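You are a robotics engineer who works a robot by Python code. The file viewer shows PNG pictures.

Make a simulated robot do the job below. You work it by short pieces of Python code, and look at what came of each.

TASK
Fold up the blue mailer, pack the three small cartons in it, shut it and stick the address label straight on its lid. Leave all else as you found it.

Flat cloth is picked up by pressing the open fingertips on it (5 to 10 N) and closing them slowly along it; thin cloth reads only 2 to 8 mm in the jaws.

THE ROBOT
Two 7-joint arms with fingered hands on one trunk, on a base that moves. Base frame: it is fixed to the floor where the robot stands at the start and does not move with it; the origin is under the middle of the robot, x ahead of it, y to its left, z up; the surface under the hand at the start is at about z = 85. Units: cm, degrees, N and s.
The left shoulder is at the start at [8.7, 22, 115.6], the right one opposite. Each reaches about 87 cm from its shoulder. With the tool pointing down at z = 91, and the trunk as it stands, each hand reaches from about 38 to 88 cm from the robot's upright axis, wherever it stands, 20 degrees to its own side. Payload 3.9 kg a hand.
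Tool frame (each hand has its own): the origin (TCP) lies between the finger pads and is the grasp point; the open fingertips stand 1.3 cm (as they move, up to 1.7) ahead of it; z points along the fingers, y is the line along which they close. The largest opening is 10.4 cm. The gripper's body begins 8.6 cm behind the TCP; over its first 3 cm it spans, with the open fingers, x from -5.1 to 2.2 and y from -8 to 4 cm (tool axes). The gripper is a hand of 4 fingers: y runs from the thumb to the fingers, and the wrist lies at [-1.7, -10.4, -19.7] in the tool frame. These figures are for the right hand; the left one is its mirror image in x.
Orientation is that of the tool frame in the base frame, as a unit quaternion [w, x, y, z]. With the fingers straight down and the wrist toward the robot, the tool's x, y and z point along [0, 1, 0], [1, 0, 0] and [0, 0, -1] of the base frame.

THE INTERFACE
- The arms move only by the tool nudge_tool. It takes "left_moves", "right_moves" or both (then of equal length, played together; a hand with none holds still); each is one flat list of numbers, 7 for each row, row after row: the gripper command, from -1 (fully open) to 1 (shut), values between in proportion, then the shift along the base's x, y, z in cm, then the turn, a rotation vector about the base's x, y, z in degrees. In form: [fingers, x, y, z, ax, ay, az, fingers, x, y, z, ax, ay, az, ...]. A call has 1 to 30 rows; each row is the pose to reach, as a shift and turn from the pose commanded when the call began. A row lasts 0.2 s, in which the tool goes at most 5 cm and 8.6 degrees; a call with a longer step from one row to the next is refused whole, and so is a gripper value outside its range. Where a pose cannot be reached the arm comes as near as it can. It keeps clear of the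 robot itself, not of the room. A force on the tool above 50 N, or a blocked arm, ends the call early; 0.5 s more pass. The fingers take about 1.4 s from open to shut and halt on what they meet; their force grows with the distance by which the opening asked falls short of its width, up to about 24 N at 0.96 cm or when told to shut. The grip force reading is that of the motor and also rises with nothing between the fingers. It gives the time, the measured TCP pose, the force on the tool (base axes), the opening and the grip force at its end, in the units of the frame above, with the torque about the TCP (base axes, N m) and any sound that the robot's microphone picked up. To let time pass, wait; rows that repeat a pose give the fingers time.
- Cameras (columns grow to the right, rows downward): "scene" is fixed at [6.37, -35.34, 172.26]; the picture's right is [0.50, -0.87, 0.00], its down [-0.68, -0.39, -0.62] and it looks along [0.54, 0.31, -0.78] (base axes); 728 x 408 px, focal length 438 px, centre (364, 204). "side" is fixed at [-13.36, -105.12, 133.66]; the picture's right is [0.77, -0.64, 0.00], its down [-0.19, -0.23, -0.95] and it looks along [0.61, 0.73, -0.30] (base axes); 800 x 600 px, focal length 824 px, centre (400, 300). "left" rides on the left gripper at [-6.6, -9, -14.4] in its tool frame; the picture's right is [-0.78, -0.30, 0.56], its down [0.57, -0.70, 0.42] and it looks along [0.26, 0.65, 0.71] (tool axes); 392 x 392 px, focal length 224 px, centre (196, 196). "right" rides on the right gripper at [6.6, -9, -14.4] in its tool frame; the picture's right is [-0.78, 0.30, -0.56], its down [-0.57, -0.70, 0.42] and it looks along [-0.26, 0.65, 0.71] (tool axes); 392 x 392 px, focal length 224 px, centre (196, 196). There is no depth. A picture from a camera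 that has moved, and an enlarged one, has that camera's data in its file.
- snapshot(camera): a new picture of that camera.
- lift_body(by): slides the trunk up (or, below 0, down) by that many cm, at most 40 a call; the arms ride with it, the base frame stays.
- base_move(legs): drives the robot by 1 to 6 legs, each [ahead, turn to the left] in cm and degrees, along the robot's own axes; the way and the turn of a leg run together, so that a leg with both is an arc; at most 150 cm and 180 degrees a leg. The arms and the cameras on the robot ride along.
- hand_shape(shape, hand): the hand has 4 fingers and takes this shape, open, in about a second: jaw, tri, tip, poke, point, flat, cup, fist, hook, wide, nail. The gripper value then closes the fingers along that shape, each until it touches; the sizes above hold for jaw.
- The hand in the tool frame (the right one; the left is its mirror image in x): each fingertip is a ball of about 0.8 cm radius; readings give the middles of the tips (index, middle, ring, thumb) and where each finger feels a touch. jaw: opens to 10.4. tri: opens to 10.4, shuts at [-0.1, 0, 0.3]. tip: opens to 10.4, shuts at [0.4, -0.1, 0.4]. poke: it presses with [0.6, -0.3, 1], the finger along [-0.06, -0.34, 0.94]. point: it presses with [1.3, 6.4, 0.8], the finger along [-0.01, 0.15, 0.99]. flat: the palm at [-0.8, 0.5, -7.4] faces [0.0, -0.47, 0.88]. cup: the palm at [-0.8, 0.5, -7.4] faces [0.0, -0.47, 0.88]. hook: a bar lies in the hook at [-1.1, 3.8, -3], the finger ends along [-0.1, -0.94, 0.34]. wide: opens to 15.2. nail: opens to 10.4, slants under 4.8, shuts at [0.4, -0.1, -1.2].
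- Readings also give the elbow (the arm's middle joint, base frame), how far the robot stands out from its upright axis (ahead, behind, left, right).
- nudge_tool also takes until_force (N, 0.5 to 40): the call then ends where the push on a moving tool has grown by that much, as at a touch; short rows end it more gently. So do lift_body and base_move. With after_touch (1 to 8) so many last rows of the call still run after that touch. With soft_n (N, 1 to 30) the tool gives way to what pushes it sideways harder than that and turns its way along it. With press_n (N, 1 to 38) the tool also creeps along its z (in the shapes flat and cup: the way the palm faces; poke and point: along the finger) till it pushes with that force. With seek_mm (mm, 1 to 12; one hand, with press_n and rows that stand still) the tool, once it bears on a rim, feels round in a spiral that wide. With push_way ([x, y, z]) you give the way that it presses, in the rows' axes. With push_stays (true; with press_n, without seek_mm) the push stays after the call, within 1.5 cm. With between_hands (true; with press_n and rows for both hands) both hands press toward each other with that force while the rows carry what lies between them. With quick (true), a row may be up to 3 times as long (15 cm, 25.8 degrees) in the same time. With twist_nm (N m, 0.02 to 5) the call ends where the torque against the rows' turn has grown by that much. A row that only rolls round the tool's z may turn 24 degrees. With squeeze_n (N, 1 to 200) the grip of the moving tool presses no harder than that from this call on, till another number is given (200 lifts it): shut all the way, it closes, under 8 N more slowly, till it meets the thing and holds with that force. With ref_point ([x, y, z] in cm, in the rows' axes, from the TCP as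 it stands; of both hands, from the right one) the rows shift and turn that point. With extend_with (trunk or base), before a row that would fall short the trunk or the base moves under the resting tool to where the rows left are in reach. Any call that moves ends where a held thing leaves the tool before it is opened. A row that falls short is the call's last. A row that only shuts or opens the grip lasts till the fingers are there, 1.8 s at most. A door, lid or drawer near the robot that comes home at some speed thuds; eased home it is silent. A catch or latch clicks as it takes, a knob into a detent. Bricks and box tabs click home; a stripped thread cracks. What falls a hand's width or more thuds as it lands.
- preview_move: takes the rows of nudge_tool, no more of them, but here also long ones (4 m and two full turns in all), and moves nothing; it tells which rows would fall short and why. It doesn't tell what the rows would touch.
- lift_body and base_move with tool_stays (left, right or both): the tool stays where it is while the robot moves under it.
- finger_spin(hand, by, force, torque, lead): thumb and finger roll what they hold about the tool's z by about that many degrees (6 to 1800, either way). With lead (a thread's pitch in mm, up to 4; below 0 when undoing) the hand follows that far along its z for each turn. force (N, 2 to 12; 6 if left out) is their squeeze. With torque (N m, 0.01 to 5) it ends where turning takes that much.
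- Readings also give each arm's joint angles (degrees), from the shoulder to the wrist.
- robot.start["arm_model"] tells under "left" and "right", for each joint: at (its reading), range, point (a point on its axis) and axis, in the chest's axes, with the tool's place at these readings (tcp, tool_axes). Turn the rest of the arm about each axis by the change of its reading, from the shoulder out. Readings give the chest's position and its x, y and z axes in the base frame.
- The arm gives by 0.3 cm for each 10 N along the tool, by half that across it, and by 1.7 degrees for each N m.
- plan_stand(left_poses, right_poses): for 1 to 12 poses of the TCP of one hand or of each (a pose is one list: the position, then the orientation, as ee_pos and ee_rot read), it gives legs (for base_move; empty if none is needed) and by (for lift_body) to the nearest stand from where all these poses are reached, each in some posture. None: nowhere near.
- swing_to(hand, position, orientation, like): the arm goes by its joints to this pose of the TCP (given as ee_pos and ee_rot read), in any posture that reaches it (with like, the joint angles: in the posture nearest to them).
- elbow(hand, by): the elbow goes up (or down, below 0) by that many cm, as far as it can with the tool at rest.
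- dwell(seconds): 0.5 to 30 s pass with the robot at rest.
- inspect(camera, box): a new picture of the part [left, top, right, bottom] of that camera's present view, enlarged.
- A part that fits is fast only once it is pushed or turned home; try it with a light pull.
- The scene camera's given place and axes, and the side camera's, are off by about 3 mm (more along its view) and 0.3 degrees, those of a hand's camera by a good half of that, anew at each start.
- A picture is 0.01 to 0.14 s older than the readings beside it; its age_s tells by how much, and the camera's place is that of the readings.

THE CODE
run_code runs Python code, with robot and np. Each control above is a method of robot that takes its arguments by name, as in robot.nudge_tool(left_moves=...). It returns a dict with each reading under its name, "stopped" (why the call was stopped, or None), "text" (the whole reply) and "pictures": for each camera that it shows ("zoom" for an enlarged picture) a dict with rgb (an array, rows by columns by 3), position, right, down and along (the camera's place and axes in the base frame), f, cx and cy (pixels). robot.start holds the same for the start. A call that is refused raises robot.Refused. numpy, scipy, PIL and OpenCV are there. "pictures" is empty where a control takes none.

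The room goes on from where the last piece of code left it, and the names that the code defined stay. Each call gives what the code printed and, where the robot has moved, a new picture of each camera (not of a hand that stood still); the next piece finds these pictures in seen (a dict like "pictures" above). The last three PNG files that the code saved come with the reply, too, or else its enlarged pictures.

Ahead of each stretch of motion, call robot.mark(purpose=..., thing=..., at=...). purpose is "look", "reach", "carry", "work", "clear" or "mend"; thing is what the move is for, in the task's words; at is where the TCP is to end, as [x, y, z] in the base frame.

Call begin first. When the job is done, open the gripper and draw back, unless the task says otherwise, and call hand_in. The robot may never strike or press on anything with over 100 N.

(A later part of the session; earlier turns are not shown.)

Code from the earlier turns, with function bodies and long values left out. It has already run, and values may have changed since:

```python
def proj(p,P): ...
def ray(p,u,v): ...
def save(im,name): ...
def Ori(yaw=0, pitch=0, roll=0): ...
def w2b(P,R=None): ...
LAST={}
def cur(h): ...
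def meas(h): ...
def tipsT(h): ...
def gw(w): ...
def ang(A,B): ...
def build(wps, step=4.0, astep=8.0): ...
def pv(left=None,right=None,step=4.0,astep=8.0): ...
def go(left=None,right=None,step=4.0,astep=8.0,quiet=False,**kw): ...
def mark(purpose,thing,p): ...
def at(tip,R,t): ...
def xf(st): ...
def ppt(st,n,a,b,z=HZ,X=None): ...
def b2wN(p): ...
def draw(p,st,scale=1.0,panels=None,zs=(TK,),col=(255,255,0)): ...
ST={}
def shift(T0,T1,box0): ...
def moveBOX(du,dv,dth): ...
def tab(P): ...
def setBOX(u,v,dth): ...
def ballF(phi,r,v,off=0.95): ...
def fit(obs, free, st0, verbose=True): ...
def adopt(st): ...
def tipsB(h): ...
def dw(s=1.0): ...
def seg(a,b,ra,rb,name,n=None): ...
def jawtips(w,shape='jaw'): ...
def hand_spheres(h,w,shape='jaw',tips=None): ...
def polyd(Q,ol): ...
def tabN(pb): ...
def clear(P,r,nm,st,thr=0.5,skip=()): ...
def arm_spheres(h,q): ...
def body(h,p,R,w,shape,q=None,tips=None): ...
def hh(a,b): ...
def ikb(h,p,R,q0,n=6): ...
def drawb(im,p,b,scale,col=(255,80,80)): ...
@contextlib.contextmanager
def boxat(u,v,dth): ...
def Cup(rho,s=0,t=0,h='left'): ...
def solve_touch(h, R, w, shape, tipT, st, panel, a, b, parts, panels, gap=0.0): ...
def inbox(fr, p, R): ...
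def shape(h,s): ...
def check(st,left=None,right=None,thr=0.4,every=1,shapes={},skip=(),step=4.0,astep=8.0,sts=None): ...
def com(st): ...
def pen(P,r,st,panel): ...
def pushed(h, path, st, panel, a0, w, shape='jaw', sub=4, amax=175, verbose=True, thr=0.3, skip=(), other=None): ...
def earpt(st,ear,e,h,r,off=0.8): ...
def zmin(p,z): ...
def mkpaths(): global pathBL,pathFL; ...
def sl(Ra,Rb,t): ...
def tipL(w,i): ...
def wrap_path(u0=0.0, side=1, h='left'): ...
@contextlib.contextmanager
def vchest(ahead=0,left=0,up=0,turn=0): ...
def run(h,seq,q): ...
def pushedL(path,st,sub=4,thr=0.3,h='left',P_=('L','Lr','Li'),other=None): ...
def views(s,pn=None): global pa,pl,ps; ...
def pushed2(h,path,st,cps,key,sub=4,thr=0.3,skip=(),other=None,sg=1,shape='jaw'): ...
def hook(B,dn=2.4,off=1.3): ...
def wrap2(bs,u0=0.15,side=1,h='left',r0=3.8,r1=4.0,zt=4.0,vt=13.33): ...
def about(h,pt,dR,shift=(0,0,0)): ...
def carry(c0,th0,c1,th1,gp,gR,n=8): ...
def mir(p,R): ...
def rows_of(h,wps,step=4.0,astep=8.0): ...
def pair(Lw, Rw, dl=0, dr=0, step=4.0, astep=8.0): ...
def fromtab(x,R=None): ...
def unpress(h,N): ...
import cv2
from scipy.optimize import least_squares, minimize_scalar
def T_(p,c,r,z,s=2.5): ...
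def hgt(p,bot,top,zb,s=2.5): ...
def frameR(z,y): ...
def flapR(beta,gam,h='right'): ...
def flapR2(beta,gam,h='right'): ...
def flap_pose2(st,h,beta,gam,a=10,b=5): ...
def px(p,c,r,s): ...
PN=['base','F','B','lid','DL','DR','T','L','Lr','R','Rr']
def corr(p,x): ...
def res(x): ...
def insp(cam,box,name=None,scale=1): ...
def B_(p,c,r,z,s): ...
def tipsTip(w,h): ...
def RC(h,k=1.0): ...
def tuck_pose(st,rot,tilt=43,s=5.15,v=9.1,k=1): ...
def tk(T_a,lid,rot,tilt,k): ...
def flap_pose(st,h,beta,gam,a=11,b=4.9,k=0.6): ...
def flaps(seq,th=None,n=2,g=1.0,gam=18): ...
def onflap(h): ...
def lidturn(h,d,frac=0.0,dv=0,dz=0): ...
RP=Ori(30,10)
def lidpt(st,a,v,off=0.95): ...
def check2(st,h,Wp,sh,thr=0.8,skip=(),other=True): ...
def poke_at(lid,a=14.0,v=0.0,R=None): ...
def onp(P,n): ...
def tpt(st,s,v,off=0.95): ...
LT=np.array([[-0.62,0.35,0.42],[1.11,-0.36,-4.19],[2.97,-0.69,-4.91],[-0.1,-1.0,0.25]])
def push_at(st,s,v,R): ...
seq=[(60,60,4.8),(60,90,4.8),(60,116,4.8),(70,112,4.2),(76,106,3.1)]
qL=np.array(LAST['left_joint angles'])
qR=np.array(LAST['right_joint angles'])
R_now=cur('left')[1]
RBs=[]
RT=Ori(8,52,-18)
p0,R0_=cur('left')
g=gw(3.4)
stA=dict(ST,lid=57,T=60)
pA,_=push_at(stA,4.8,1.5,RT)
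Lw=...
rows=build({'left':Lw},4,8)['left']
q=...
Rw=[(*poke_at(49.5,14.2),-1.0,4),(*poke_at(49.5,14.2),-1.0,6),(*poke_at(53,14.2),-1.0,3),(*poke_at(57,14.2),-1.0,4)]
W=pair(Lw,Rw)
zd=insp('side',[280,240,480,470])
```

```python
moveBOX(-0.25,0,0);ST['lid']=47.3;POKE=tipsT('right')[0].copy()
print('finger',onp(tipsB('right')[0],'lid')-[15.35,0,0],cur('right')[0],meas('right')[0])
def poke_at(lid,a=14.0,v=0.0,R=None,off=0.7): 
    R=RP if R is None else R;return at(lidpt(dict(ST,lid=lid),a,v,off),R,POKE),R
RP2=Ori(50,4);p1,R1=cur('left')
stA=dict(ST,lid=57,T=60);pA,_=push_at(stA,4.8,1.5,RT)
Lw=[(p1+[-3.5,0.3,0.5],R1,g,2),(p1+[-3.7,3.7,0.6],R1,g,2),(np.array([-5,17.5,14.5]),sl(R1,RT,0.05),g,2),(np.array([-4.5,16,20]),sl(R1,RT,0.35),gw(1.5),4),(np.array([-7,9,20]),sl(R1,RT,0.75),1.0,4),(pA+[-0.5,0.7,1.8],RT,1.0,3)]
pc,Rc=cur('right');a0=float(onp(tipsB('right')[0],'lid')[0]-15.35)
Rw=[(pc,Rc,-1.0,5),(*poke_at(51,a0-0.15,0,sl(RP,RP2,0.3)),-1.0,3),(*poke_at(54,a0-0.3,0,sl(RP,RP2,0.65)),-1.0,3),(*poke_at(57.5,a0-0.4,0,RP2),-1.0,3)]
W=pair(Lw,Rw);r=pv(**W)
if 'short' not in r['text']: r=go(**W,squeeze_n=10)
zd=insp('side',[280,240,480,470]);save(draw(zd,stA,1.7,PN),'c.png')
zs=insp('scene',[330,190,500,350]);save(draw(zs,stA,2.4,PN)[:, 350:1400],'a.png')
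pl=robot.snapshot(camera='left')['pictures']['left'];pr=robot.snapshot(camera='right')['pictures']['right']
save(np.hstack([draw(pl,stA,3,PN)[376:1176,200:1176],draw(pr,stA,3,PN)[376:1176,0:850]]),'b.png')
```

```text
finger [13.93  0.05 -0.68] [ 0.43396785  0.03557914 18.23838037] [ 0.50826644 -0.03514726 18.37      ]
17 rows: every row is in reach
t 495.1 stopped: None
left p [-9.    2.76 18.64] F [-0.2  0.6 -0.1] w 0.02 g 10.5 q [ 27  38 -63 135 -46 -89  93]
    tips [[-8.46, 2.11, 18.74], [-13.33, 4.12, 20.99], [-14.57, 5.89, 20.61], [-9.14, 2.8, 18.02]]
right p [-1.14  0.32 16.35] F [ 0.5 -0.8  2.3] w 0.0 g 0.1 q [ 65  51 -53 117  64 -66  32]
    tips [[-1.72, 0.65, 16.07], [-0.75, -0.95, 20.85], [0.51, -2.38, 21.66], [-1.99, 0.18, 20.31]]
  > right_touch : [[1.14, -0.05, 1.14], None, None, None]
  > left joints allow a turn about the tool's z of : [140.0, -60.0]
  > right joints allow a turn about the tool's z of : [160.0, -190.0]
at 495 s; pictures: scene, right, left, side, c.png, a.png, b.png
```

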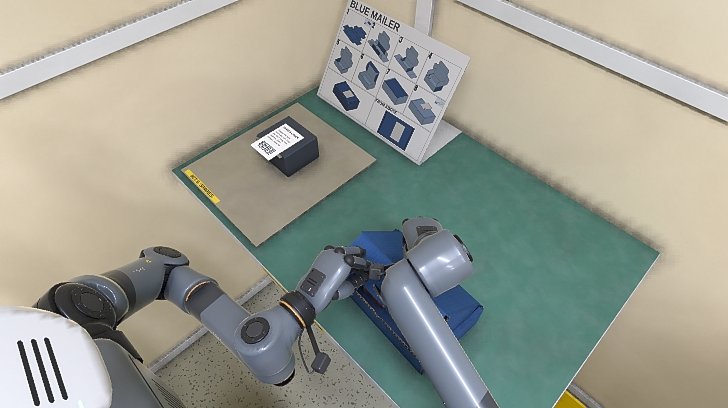

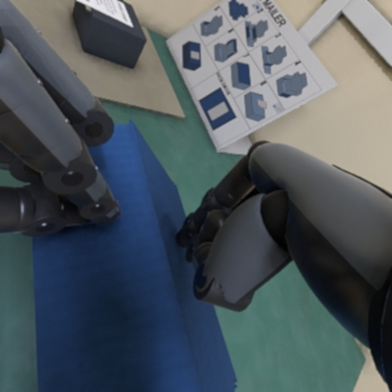

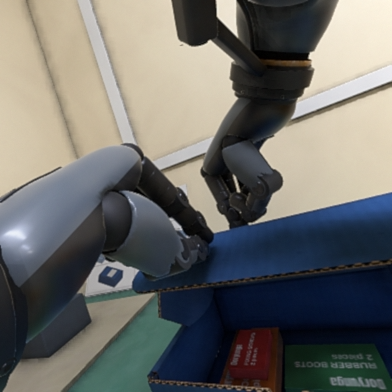

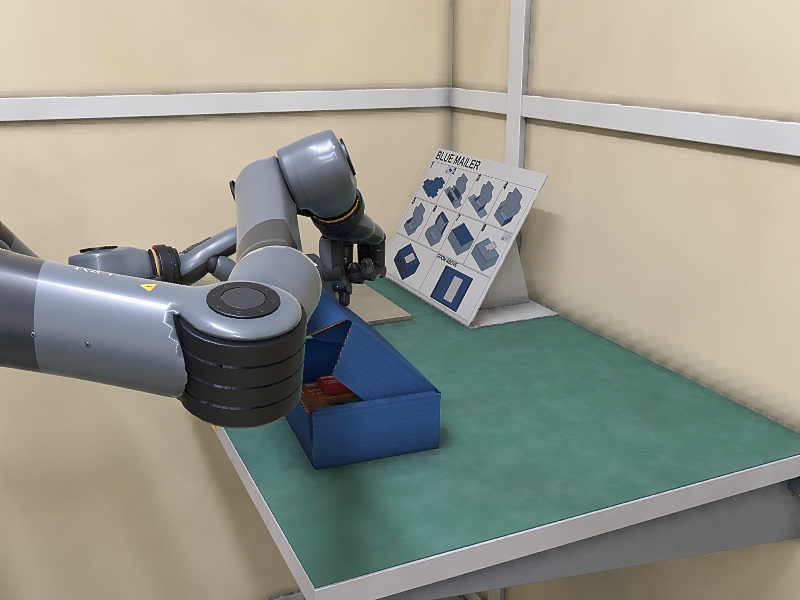

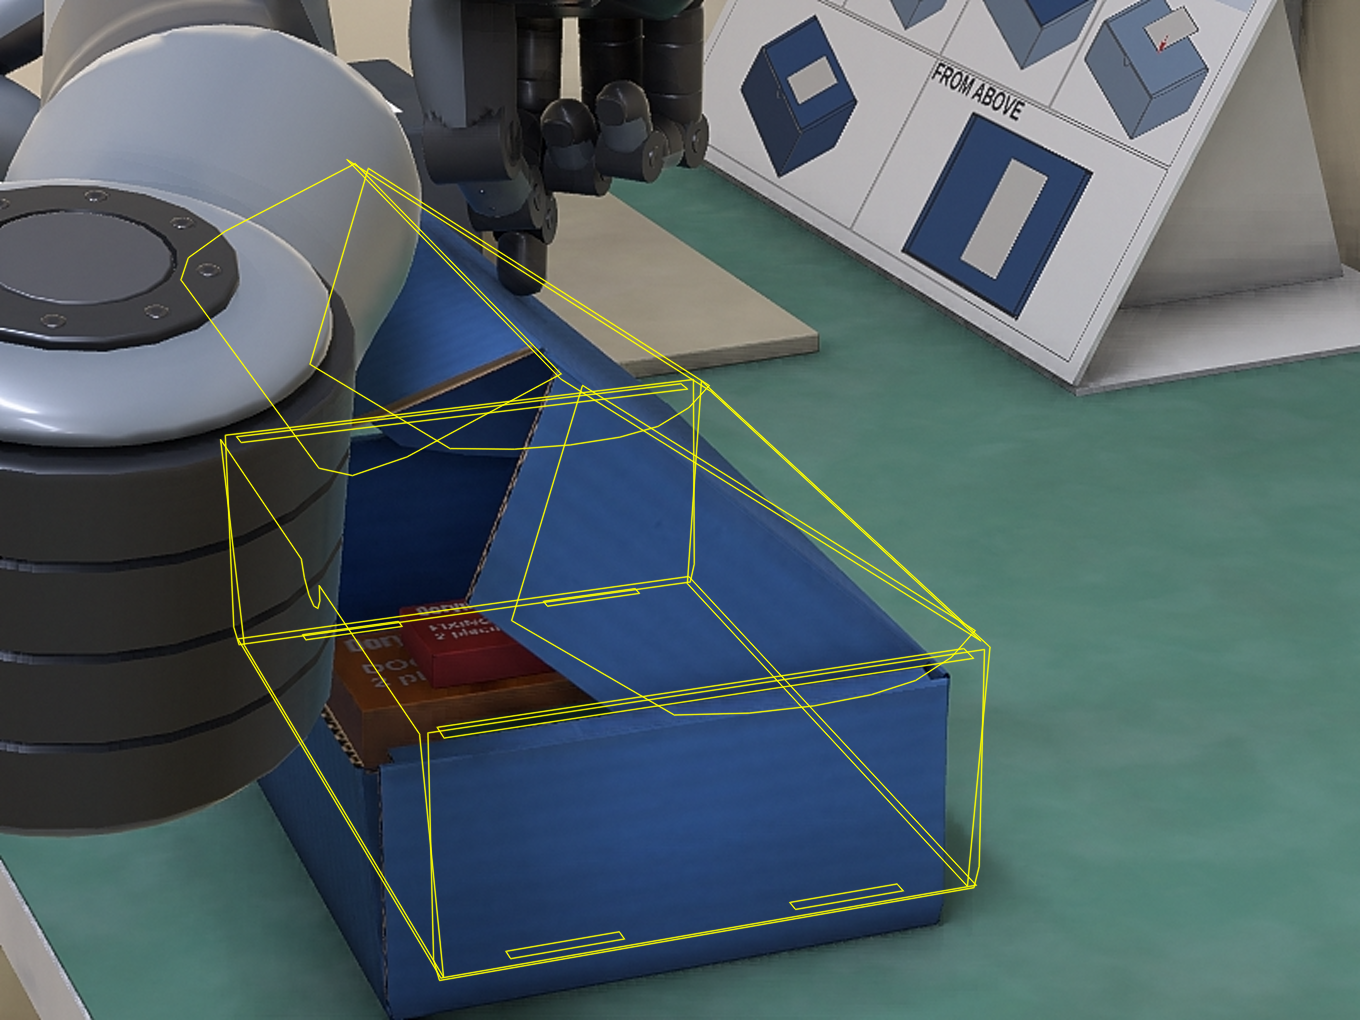

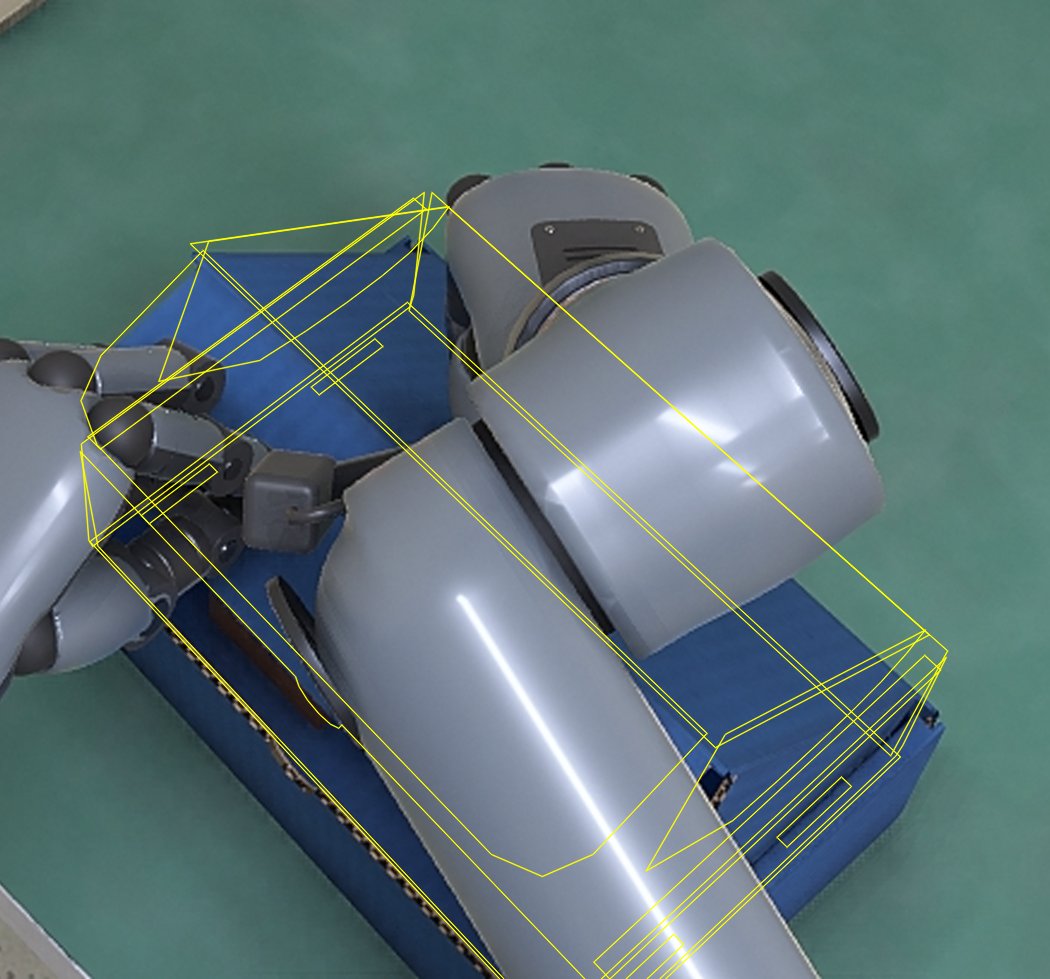

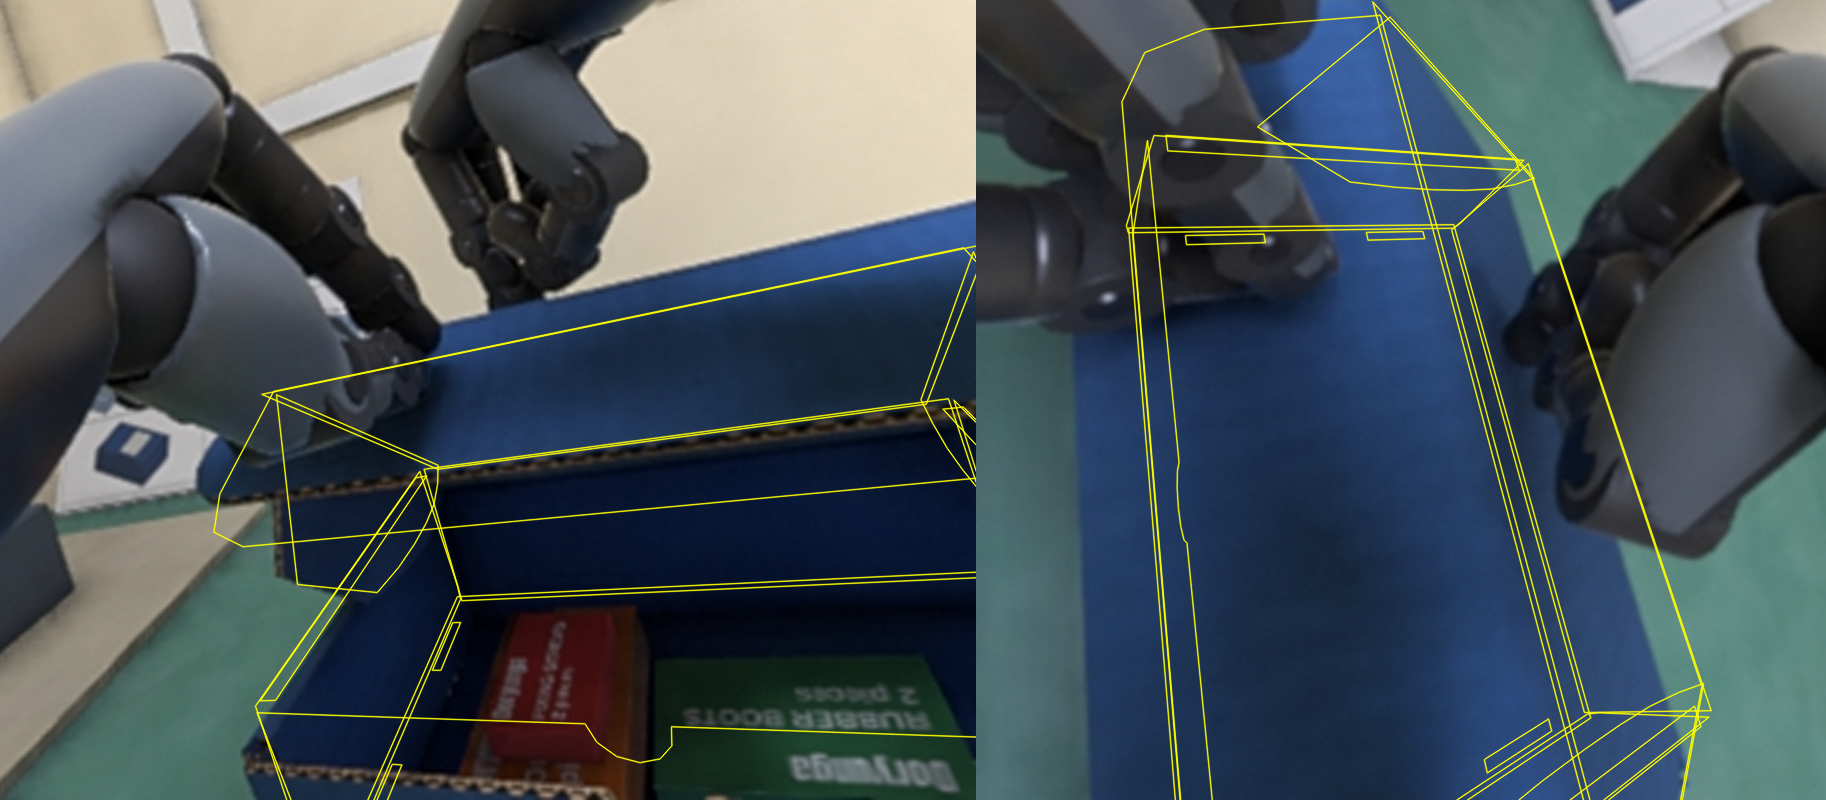

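```python
obs=[(zs,2.4,543,253,'lid',30.85,11.3,0.0),(zs,2.4,1077,768,'lid',30.85,-11.3,0.0),(zs,2.4,1288,716,'B',15.35,-12.08,0.0),(zs,2.4,759,238,'B',15.35,12.08,0.15),(zs,2.4,676,797,'F',-15.3,-1.1,0.15),(zd,1.7,393,1018,'base',-8.05,-12.5,0.05),(zd,1.7,941,922,'base',8.05,-12.5,0.05),(zd,1.7,546,350,'lid',30.85,-11.3,0.0),(zd,1.7,949,676,'B',15.35,-12.08,0.0),(zd,1.7,467,603,'DR',27.95,-17.7,0.15),(zd,1.7,364,769,'F',-15.3,-12.08,0.0),(pl,3,447,1143,'F',-15.3,12.08,0.15),(pl,3,478,950,'DL',27.95,17.7,0.15),(pl,3,809,1168,'F',-15.3,1.1,0.15),(pl,3,430,878,'T',37.55,8.8,0.15)]
st=fit(obs,['du','dv','dth','lid','DR','DL','T'],dict(stA,du=-2.5,dv=-1,lid=51));adopt(st)
print('finger on lid',onp(tipsB('right')[0],'lid')-[15.35,0,0],tipsT('right')[0],'left tips on T',(onp(tipsB('left')[[0,3]],'T')-[30.85,0,0]).tolist())
print(tipsB('left').round(2),tipsT('left'))
save(draw(zd,ST,1.7,PN),'c.png');save(np.hstack([draw(pl,ST,3,PN)[376:1176,200:1176],draw(pr,ST,3,PN)[376:1176,0:850]]),'b.png')
```

```text
{'du': -1.86, 'dv': -1.08, 'dth': 0.19, 'lid': 51.64, 'DR': 88.99, 'DL': 86.48, 'T': 59.67} res [0.06 0.23 0.46 0.31 0.34 0.23 0.1  0.1  0.25 0.08 0.33 0.1  0.11 0.34 0.1 ]
box in table frame [-4.75  3.03] -3.6 robot in box frame [-55.5  -3.5  29.7]
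finger on lid [11.91  1.73 -0.54] [ 0.65 -0.14  0.27] left tips on T [[3.240000000000002, 3.21, -1.64], [4.089999999999996, 3.9, -1.16]]
[[ -6.59   3.21  18.74]
 [-11.45   5.24  20.99]
 [-12.69   7.01  20.61]
 [ -7.27   3.9   18.02]] [[-0.71  0.17  0.43]
 [ 1.12 -0.26 -4.98]
 [ 3.07 -0.68 -5.9 ]
 [ 0.25 -0.53  0.24]]
at 495 s; pictures: c.png, b.png
```

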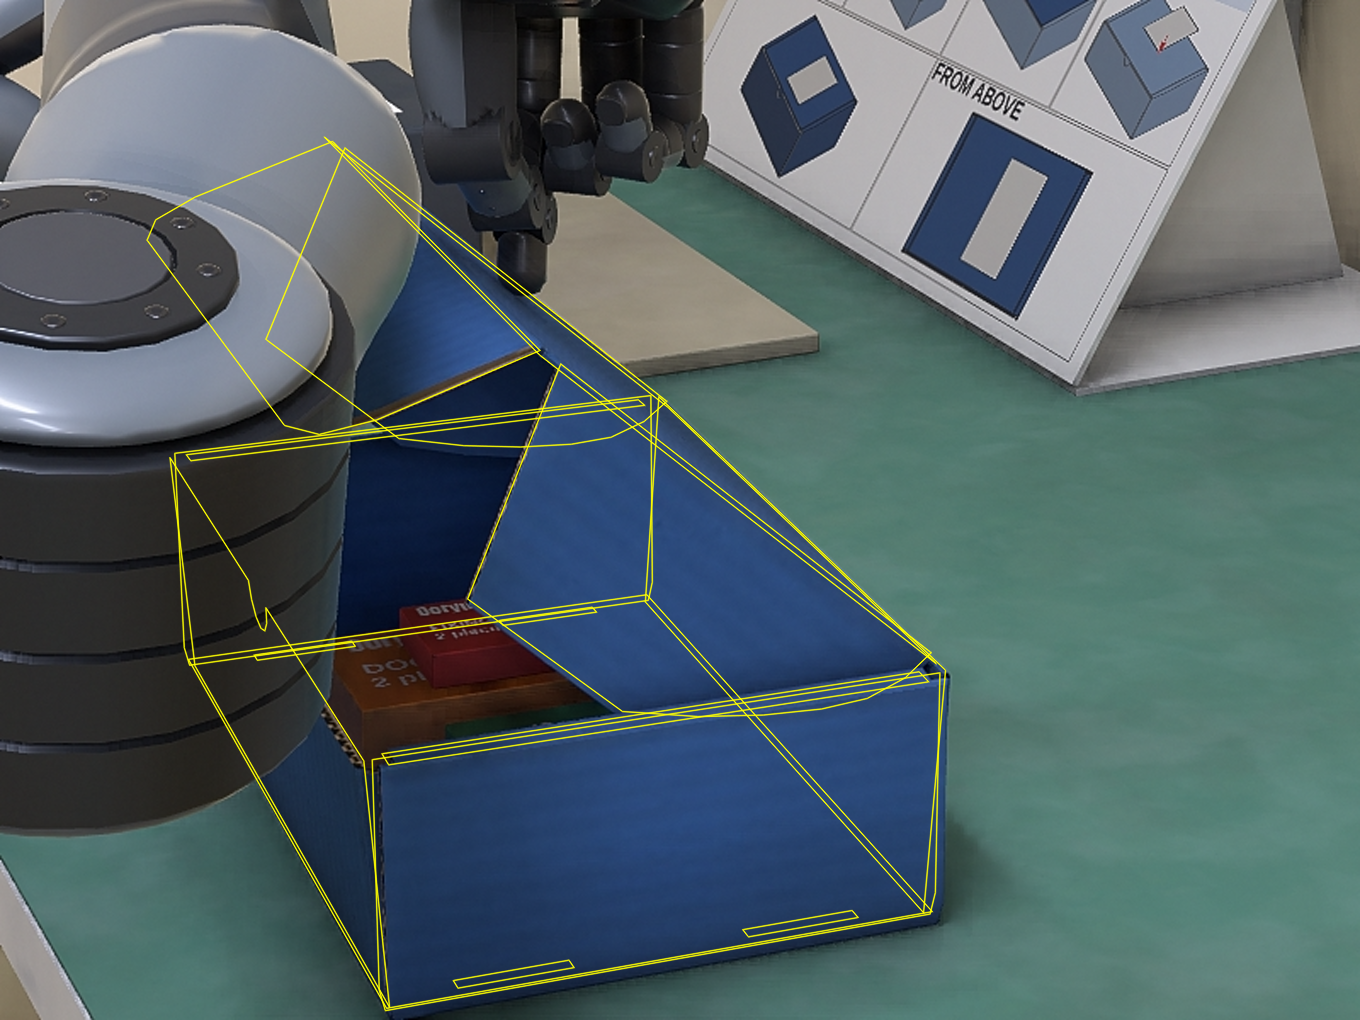

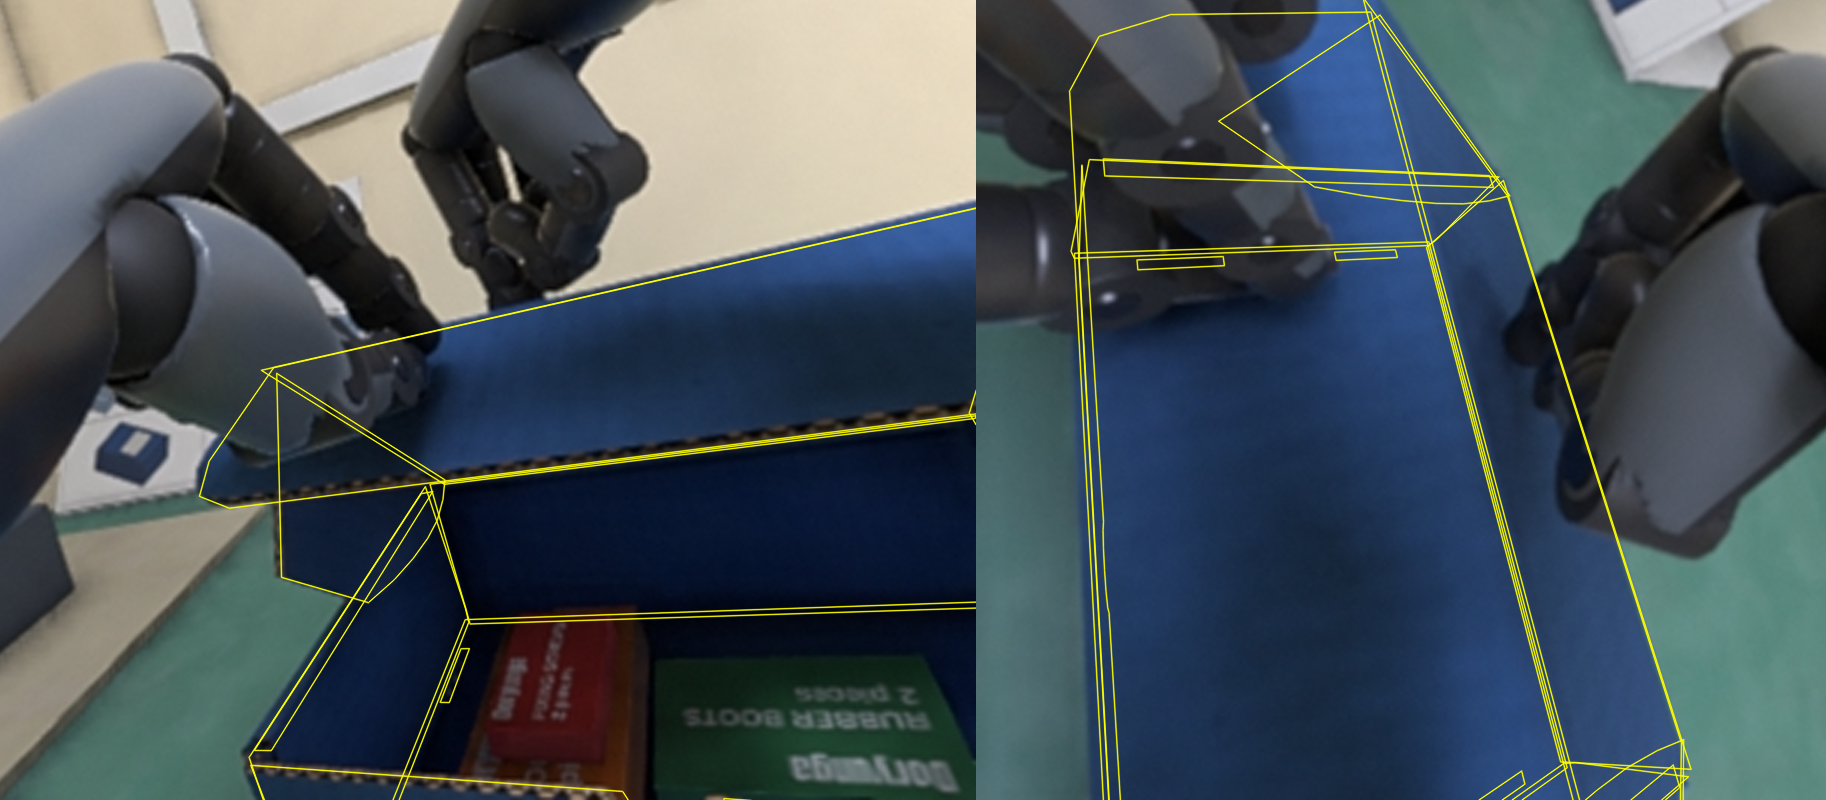

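```python
POKE=tipsT('right')[0].copy();LT=tipsT('left').copy();RT=cur('left')[1];RP=cur('right')[1]
dR=cur('right')[0]-meas('right')[0];dL=cur('left')[0]-meas('left')[0];print(dR,dL)
def push_at(st,s,v,R,off=0.85):
    n=-xf(st)['T'][0][:,2];m=(LT[0]+LT[3])/2;lead=max((R@(m-LT[i]))@n for i in(0,3))
    return at(tpt(st,s,v,off+lead),R,m),R
def both(seq):
    Lw=[];Rw=[]
    for lid,T_a,s,n in seq:
        st=dict(ST,lid=lid,T=T_a);p,R=push_at(st,s,2.8,RT);Lw.append((p,R,1.0,n))
        p,R=poke_at(lid,12.0,1.7,RP,0.55);Rw.append((p+dR,R,-1.0,n))
    return dict(left=Lw,right=Rw)
seq=[(51.8,62,4.2,2),(52.5,74,4.4,2),(54,88,4.5,2),(56.5,100,4.5,2),(60,108,4.5,2),(63.5,111,4.5,2)]
W=both(seq);q=np.array(LAST['left_joint angles'])
for e,wl,wr in zip(seq,W['left'],W['right']):
    st=dict(ST,lid=e[0],T=e[1]);q,ep,er=ikb('left',wl[0],wl[1],q);b=body('left',wl[0],wl[1],0,'tip',q,LT);rb=body('right',wr[0],wr[1],0,'poke',np.array(LAST['right_joint angles']),tipsT('right'))
    print(e,wl[0].round(1),q.round(),round(ep,1),clear(*b,st,0.8),hh(b,rb))
r=pv(**W)
```

```text
[ 0.11611525 -0.05158315 -0.16239854] [ 0.17099026 -0.11627466 -0.10305725]
(51.8, 62, 4.2, 2) [-7.5  3.1 17.8] [ 20.  32. -61. 133. -52. -85.  88.] 0.0 {('thumb2', 'T'): 0.6, ('index3', 'T'): 0.3, ('thumb3', 'T'): -0.1} (4.9, 'index3', 'thumb2')
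(52.5, 74, 4.4, 2) [-7.6  3.1 16.5] [ 14.  29. -59. 132. -56. -79.  87.] 0.0 {('index3', 'T'): 0.1, ('thumb3', 'T'): -0.1} (5.3, 'index3', 'thumb2')
(54, 88, 4.5, 2) [-7.2  3.1 15. ] [ 10.  27. -57. 129. -59. -74.  87.] 0.0 {('index3', 'T'): -0.1, ('thumb3', 'T'): -0.1} (4.9, 'index3', 'index3')
(56.5, 100, 4.5, 2) [-7.   3.1 13.7] [  8.  27. -56. 128. -61. -72.  89.] 0.0 {('index3', 'T'): -0.1, ('thumb3', 'T'): 0.2} (4.4, 'index3', 'index3')
(60, 108, 4.5, 2) [-6.8  3.1 12.4] [  7.  27. -56. 126. -62. -71.  91.] 0.0 {('index3', 'T'): -0.1, ('thumb3', 'T'): 0.4} (4.1, 'index3', 'index3')
(63.5, 111, 4.5, 2) [-6.9  3.1 11.4] [  6.  28. -57. 125. -63. -70.  93.] 0.0 {('index2', 'T'): 0.8, ('index3', 'T'): -0.1, ('thumb3', 'T'): 0.5} (4.0, 'index3', 'index3')
12 rows: every row is in reach
at 495 s; pictures: scene, side
```

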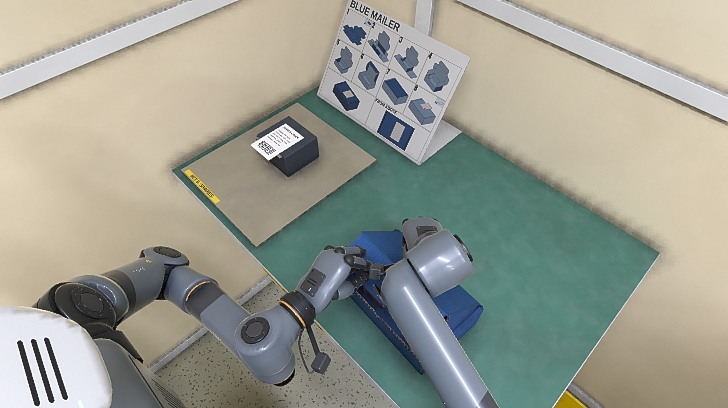

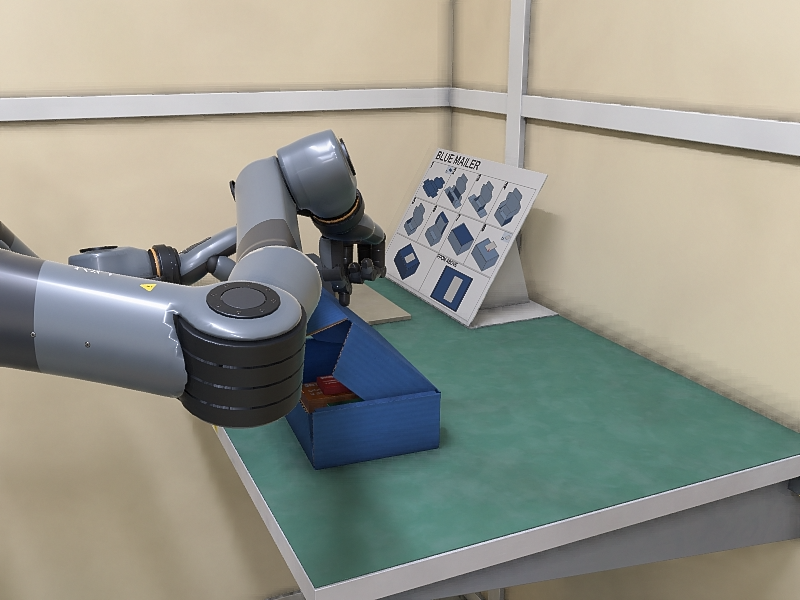

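```python
mark('work','lid and tuck of the blue mailer',W['left'][-1][0])
r=go(**W,until_force=12)
def look3(st):
    global zs,zd,pl,pr
    zd=insp('side',[260,240,480,480]);save(draw(zd,st,1.7,PN),'c.png')
    zs=insp('scene',[330,200,500,370]);save(draw(zs,st,2.4,PN)[:, 350:1400],'a.png')
    pl=robot.snapshot(camera='left')['pictures']['left'];pr=robot.snapshot(camera='right')['pictures']['right']
    save(np.hstack([draw(pl,st,3,PN)[376:1176,200:1176],draw(pr,st,3,PN)[376:1176,0:850]]),'b.png')
st1=dict(ST,lid=63,T=108);look3(st1)
```

```text
t 498.6 stopped: None
left p [-7.06  3.16 11.59] F [-3.  -0.2  0.3] w 0.02 g 10.3 q [ 22  39 -69 127 -55 -84 103]
    tips [[-6.62, 2.44, 11.67], [-12.06, 4.63, 14.41], [-12.91, 6.36, 14.07], [-7.2, 3.21, 10.97]]
right p [-0.9   1.32 14.38] F [ 1.5 -0.2  0.7] w 0.0 g 0.0 q [ 62  52 -54 120  61 -65  34]
    tips [[-1.43, 1.81, 14.03], [-0.51, 0.05, 18.88], [0.74, -1.38, 19.69], [-1.75, 1.19, 18.34]]
  > right_touch : [[1.1, 0.27, 1.06], None, None, None]
  > left joints allow a turn about the tool's z of : [170.0, -80.0]
  > right joints allow a turn about the tool's z of : [140.0, -190.0]
at 499 s; pictures: scene, right, left, side, c.png, a.png, b.png
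```

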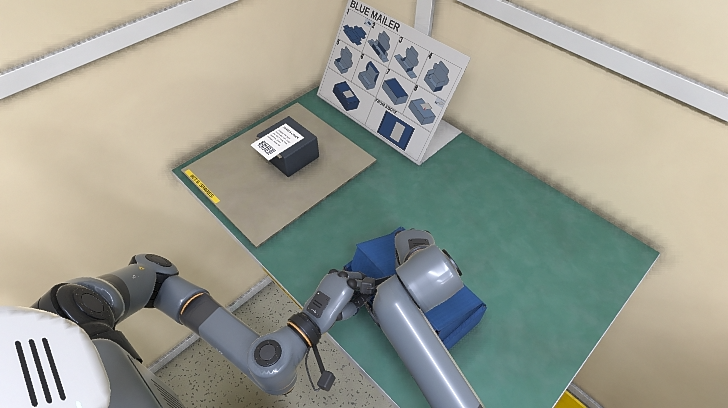

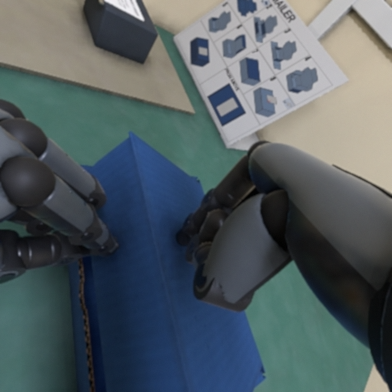

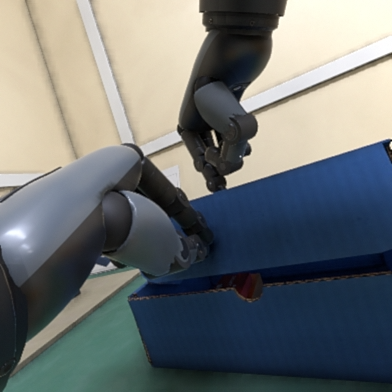

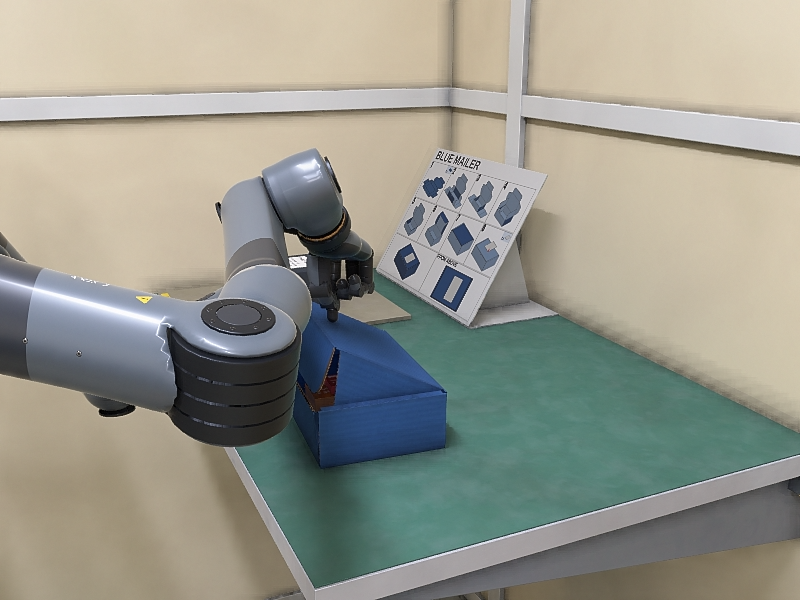

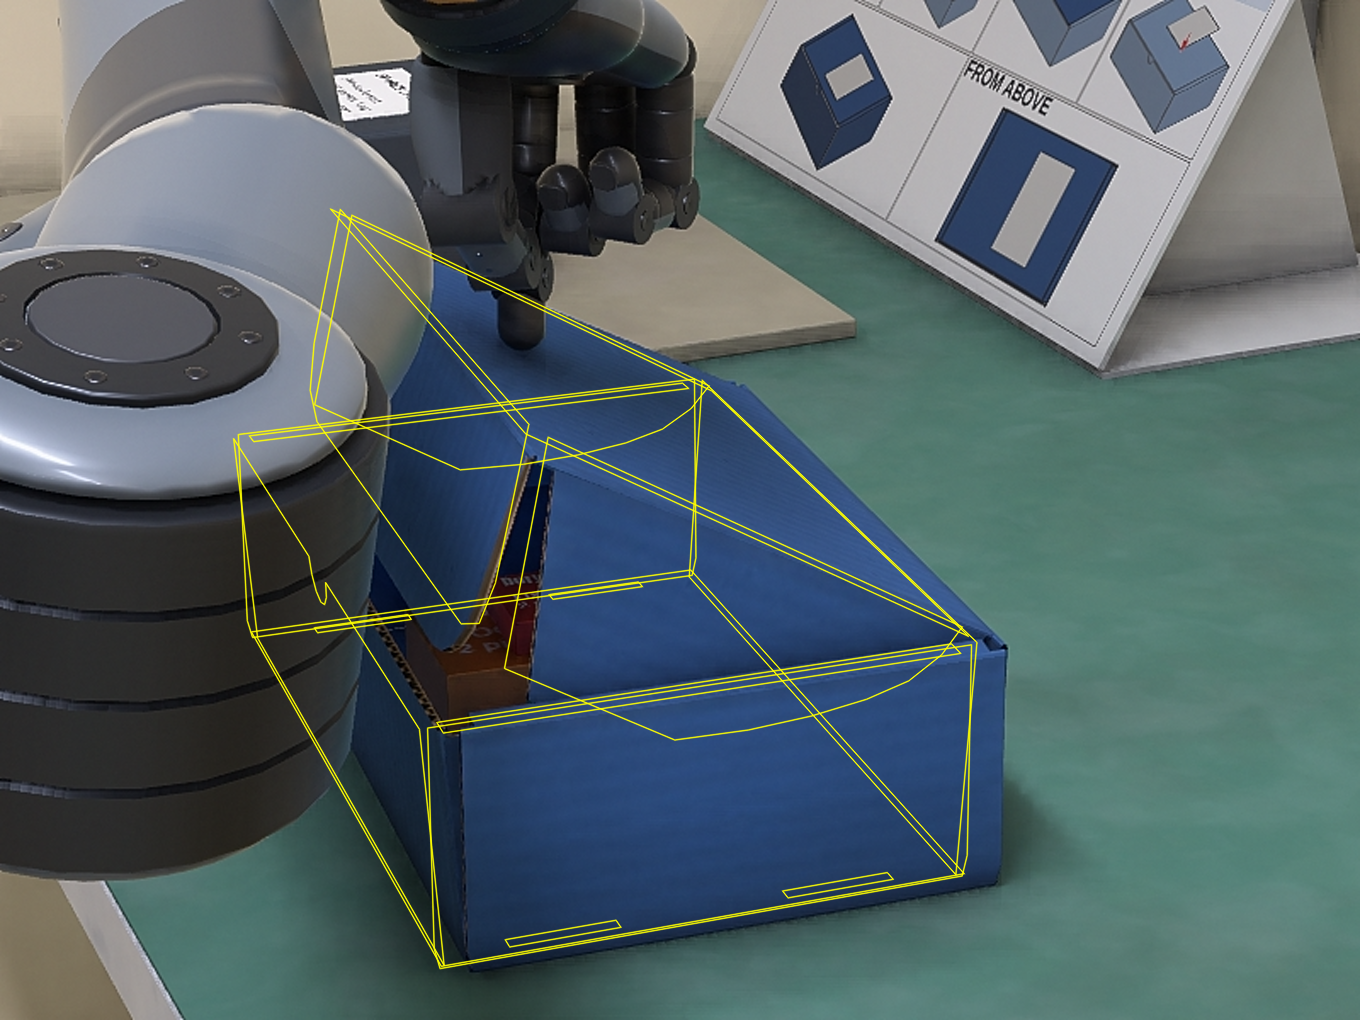

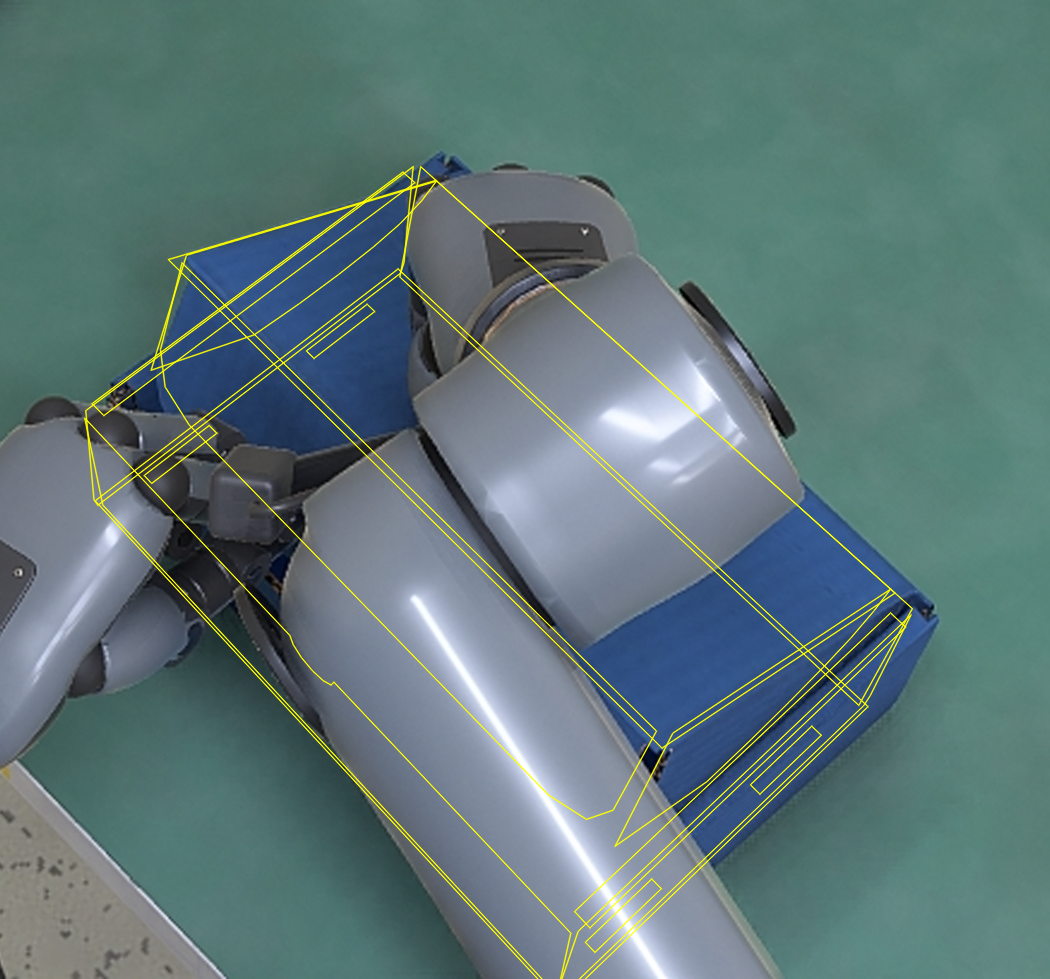

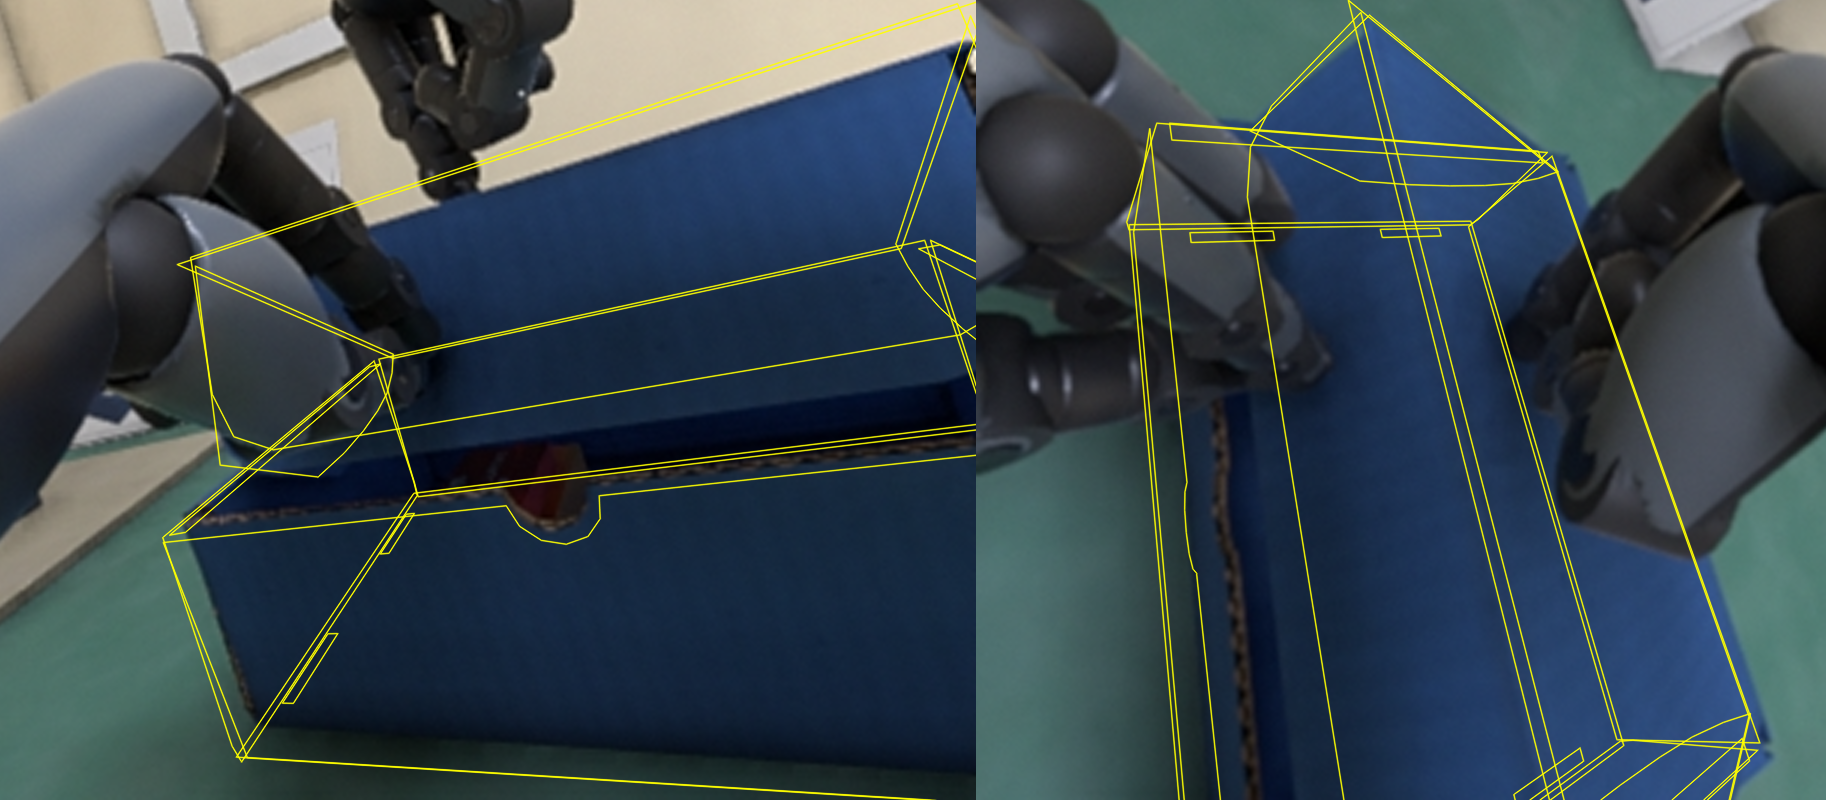

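```python
def fit2(obs,lines,free,st0):
    def res(x):
        st=dict(st0);st.update(zip(free,x));X=xf(st);o=[]
        for p,s,c,r_,n,a,b,z in obs:
            P=b2wN(ppt(st,n,a,b,z,X));d=(P-p['position'])@p['along'];o+=list((proj(p,P)-np.array([c,r_])/s)*d/p['f'])
        for p,s,c,r_,n,A_,B__ in lines:
            A3=b2wN(ppt(st,n,*A_,X));B3=b2wN(ppt(st,n,*B__,X));d=ray(p,c/s,r_/s);nn=np.cross(B3-A3,d);o+=[(A3-p['position'])@nn/np.linalg.norm(nn),0]
        return np.array(o)
    s=least_squares(res,[st0.get(k,0)+0.01 for k in free],loss='soft_l1',f_scale=0.2);st=dict(st0);st.update(zip(free,s.x))
    print({k:round(float(st[k]),2) for k in free},np.round(np.hypot(*s.fun.reshape(-1,2).T),2));return st
obs=[(zd,1.7,470,970,'base',-8.05,-12.5,0.05),(zd,1.7,997,884,'base',8.05,-12.5,0.05),(zd,1.7,1006,646,'B',15.35,-12.08,0),(zd,1.7,536,457,'lid',30.85,-11.3,0.0),(zd,1.7,441,734,'F',-15.3,-12.08,0.0),(zs,2.4,537,254,'lid',30.85,11.3,0),(zs,2.4,794,153,'B',15.35,12.08,0),(zs,2.4,1283,611,'B',15.35,-12.08,0),(pl,3,386,892,'F',-15.3,12.08,0.0),(pl,3,704,870,'F',-15.3,1.1,0.15),(pl,3,788,861,'F',-15.3,-1.1,0.15),(pl,3,451,1097,'base',-8.05,12.5,0.05),(pl,3,1162,416,'lid',30.85,-11.3,0),(pr,3,393,397,'lid',30.85,11.3,0)]
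TE=((37.55,-8,0),(37.55,8,0));FE=((-15.3,-12,0.15),(-15.3,12,0.15))
lines=[(pl,3,800,805,'T',*TE),(pl,3,1100,764,'T',*TE),(pr,3,279,816,'T',*TE),(pr,3,318,1166,'T',*TE),(zd,1.7,410,603,'T',*TE),(pr,3,243,816,'F',*FE),(pr,3,277,1166,'F',*FE)]
st=fit2(obs,lines,['du','dv','dth','lid','T','F','B'],dict(st1,du=0.9,lid=66,T=100));adopt(st)
print('T tip',ppt(ST,'T',37.55,0,0).round(2),'F top inner',ppt(ST,'F',-15.3,0,0.3).round(2))
print('finger on lid',onp(tipsB('right')[0],'lid')-[15.35,0,0],'left tips on T',(onp(tipsB('left')[[0,3]],'T')-[30.85,0,0]).round(2).tolist())
```

```text
{'du': 1.23, 'dv': -0.01, 'dth': -1.68, 'lid': 64.03, 'T': 98.19, 'F': 84.71, 'B': 88.77} [0.09 0.09 0.13 0.18 0.37 0.08 0.4  0.4  0.29 0.16 0.19 0.21 0.53 0.11 0.03 0.04 0.04 0.05 0.12 0.08 0.05]
box in table frame [-3.52  2.94] -5.3 robot in box frame [-56.7  -5.2  29.7]
T tip [-8.    0.    8.35] F top inner [-8.48  0.    7.48]
finger on lid [12.59  1.74 -0.67] left tips on T [[3.53, 2.23, -1.0], [4.39, 2.97, -1.35]]
at 499 s; pictures: none, as the robot has not moved
```

```python
z1=insp('right',[40,250,180,390]);im=z1['rgb'].astype(float);im=np.clip((im/255)**0.6*300,0,255).astype(np.uint8);z1b=dict(z1,rgb=im)
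save(np.hstack([cv2.resize(im,None,fx=2.3,fy=2.3,interpolation=cv2.INTER_CUBIC),draw(z1b,ST,2.3,['F','T'],zs=(0,0.3))]),'a.png')
z2=insp('side',[295,345,375,425]);save(draw(z2,ST,1.4,['F','T'],zs=(0,)),'b.png')
```

```text
at 499 s; pictures: a.png, b.png
```

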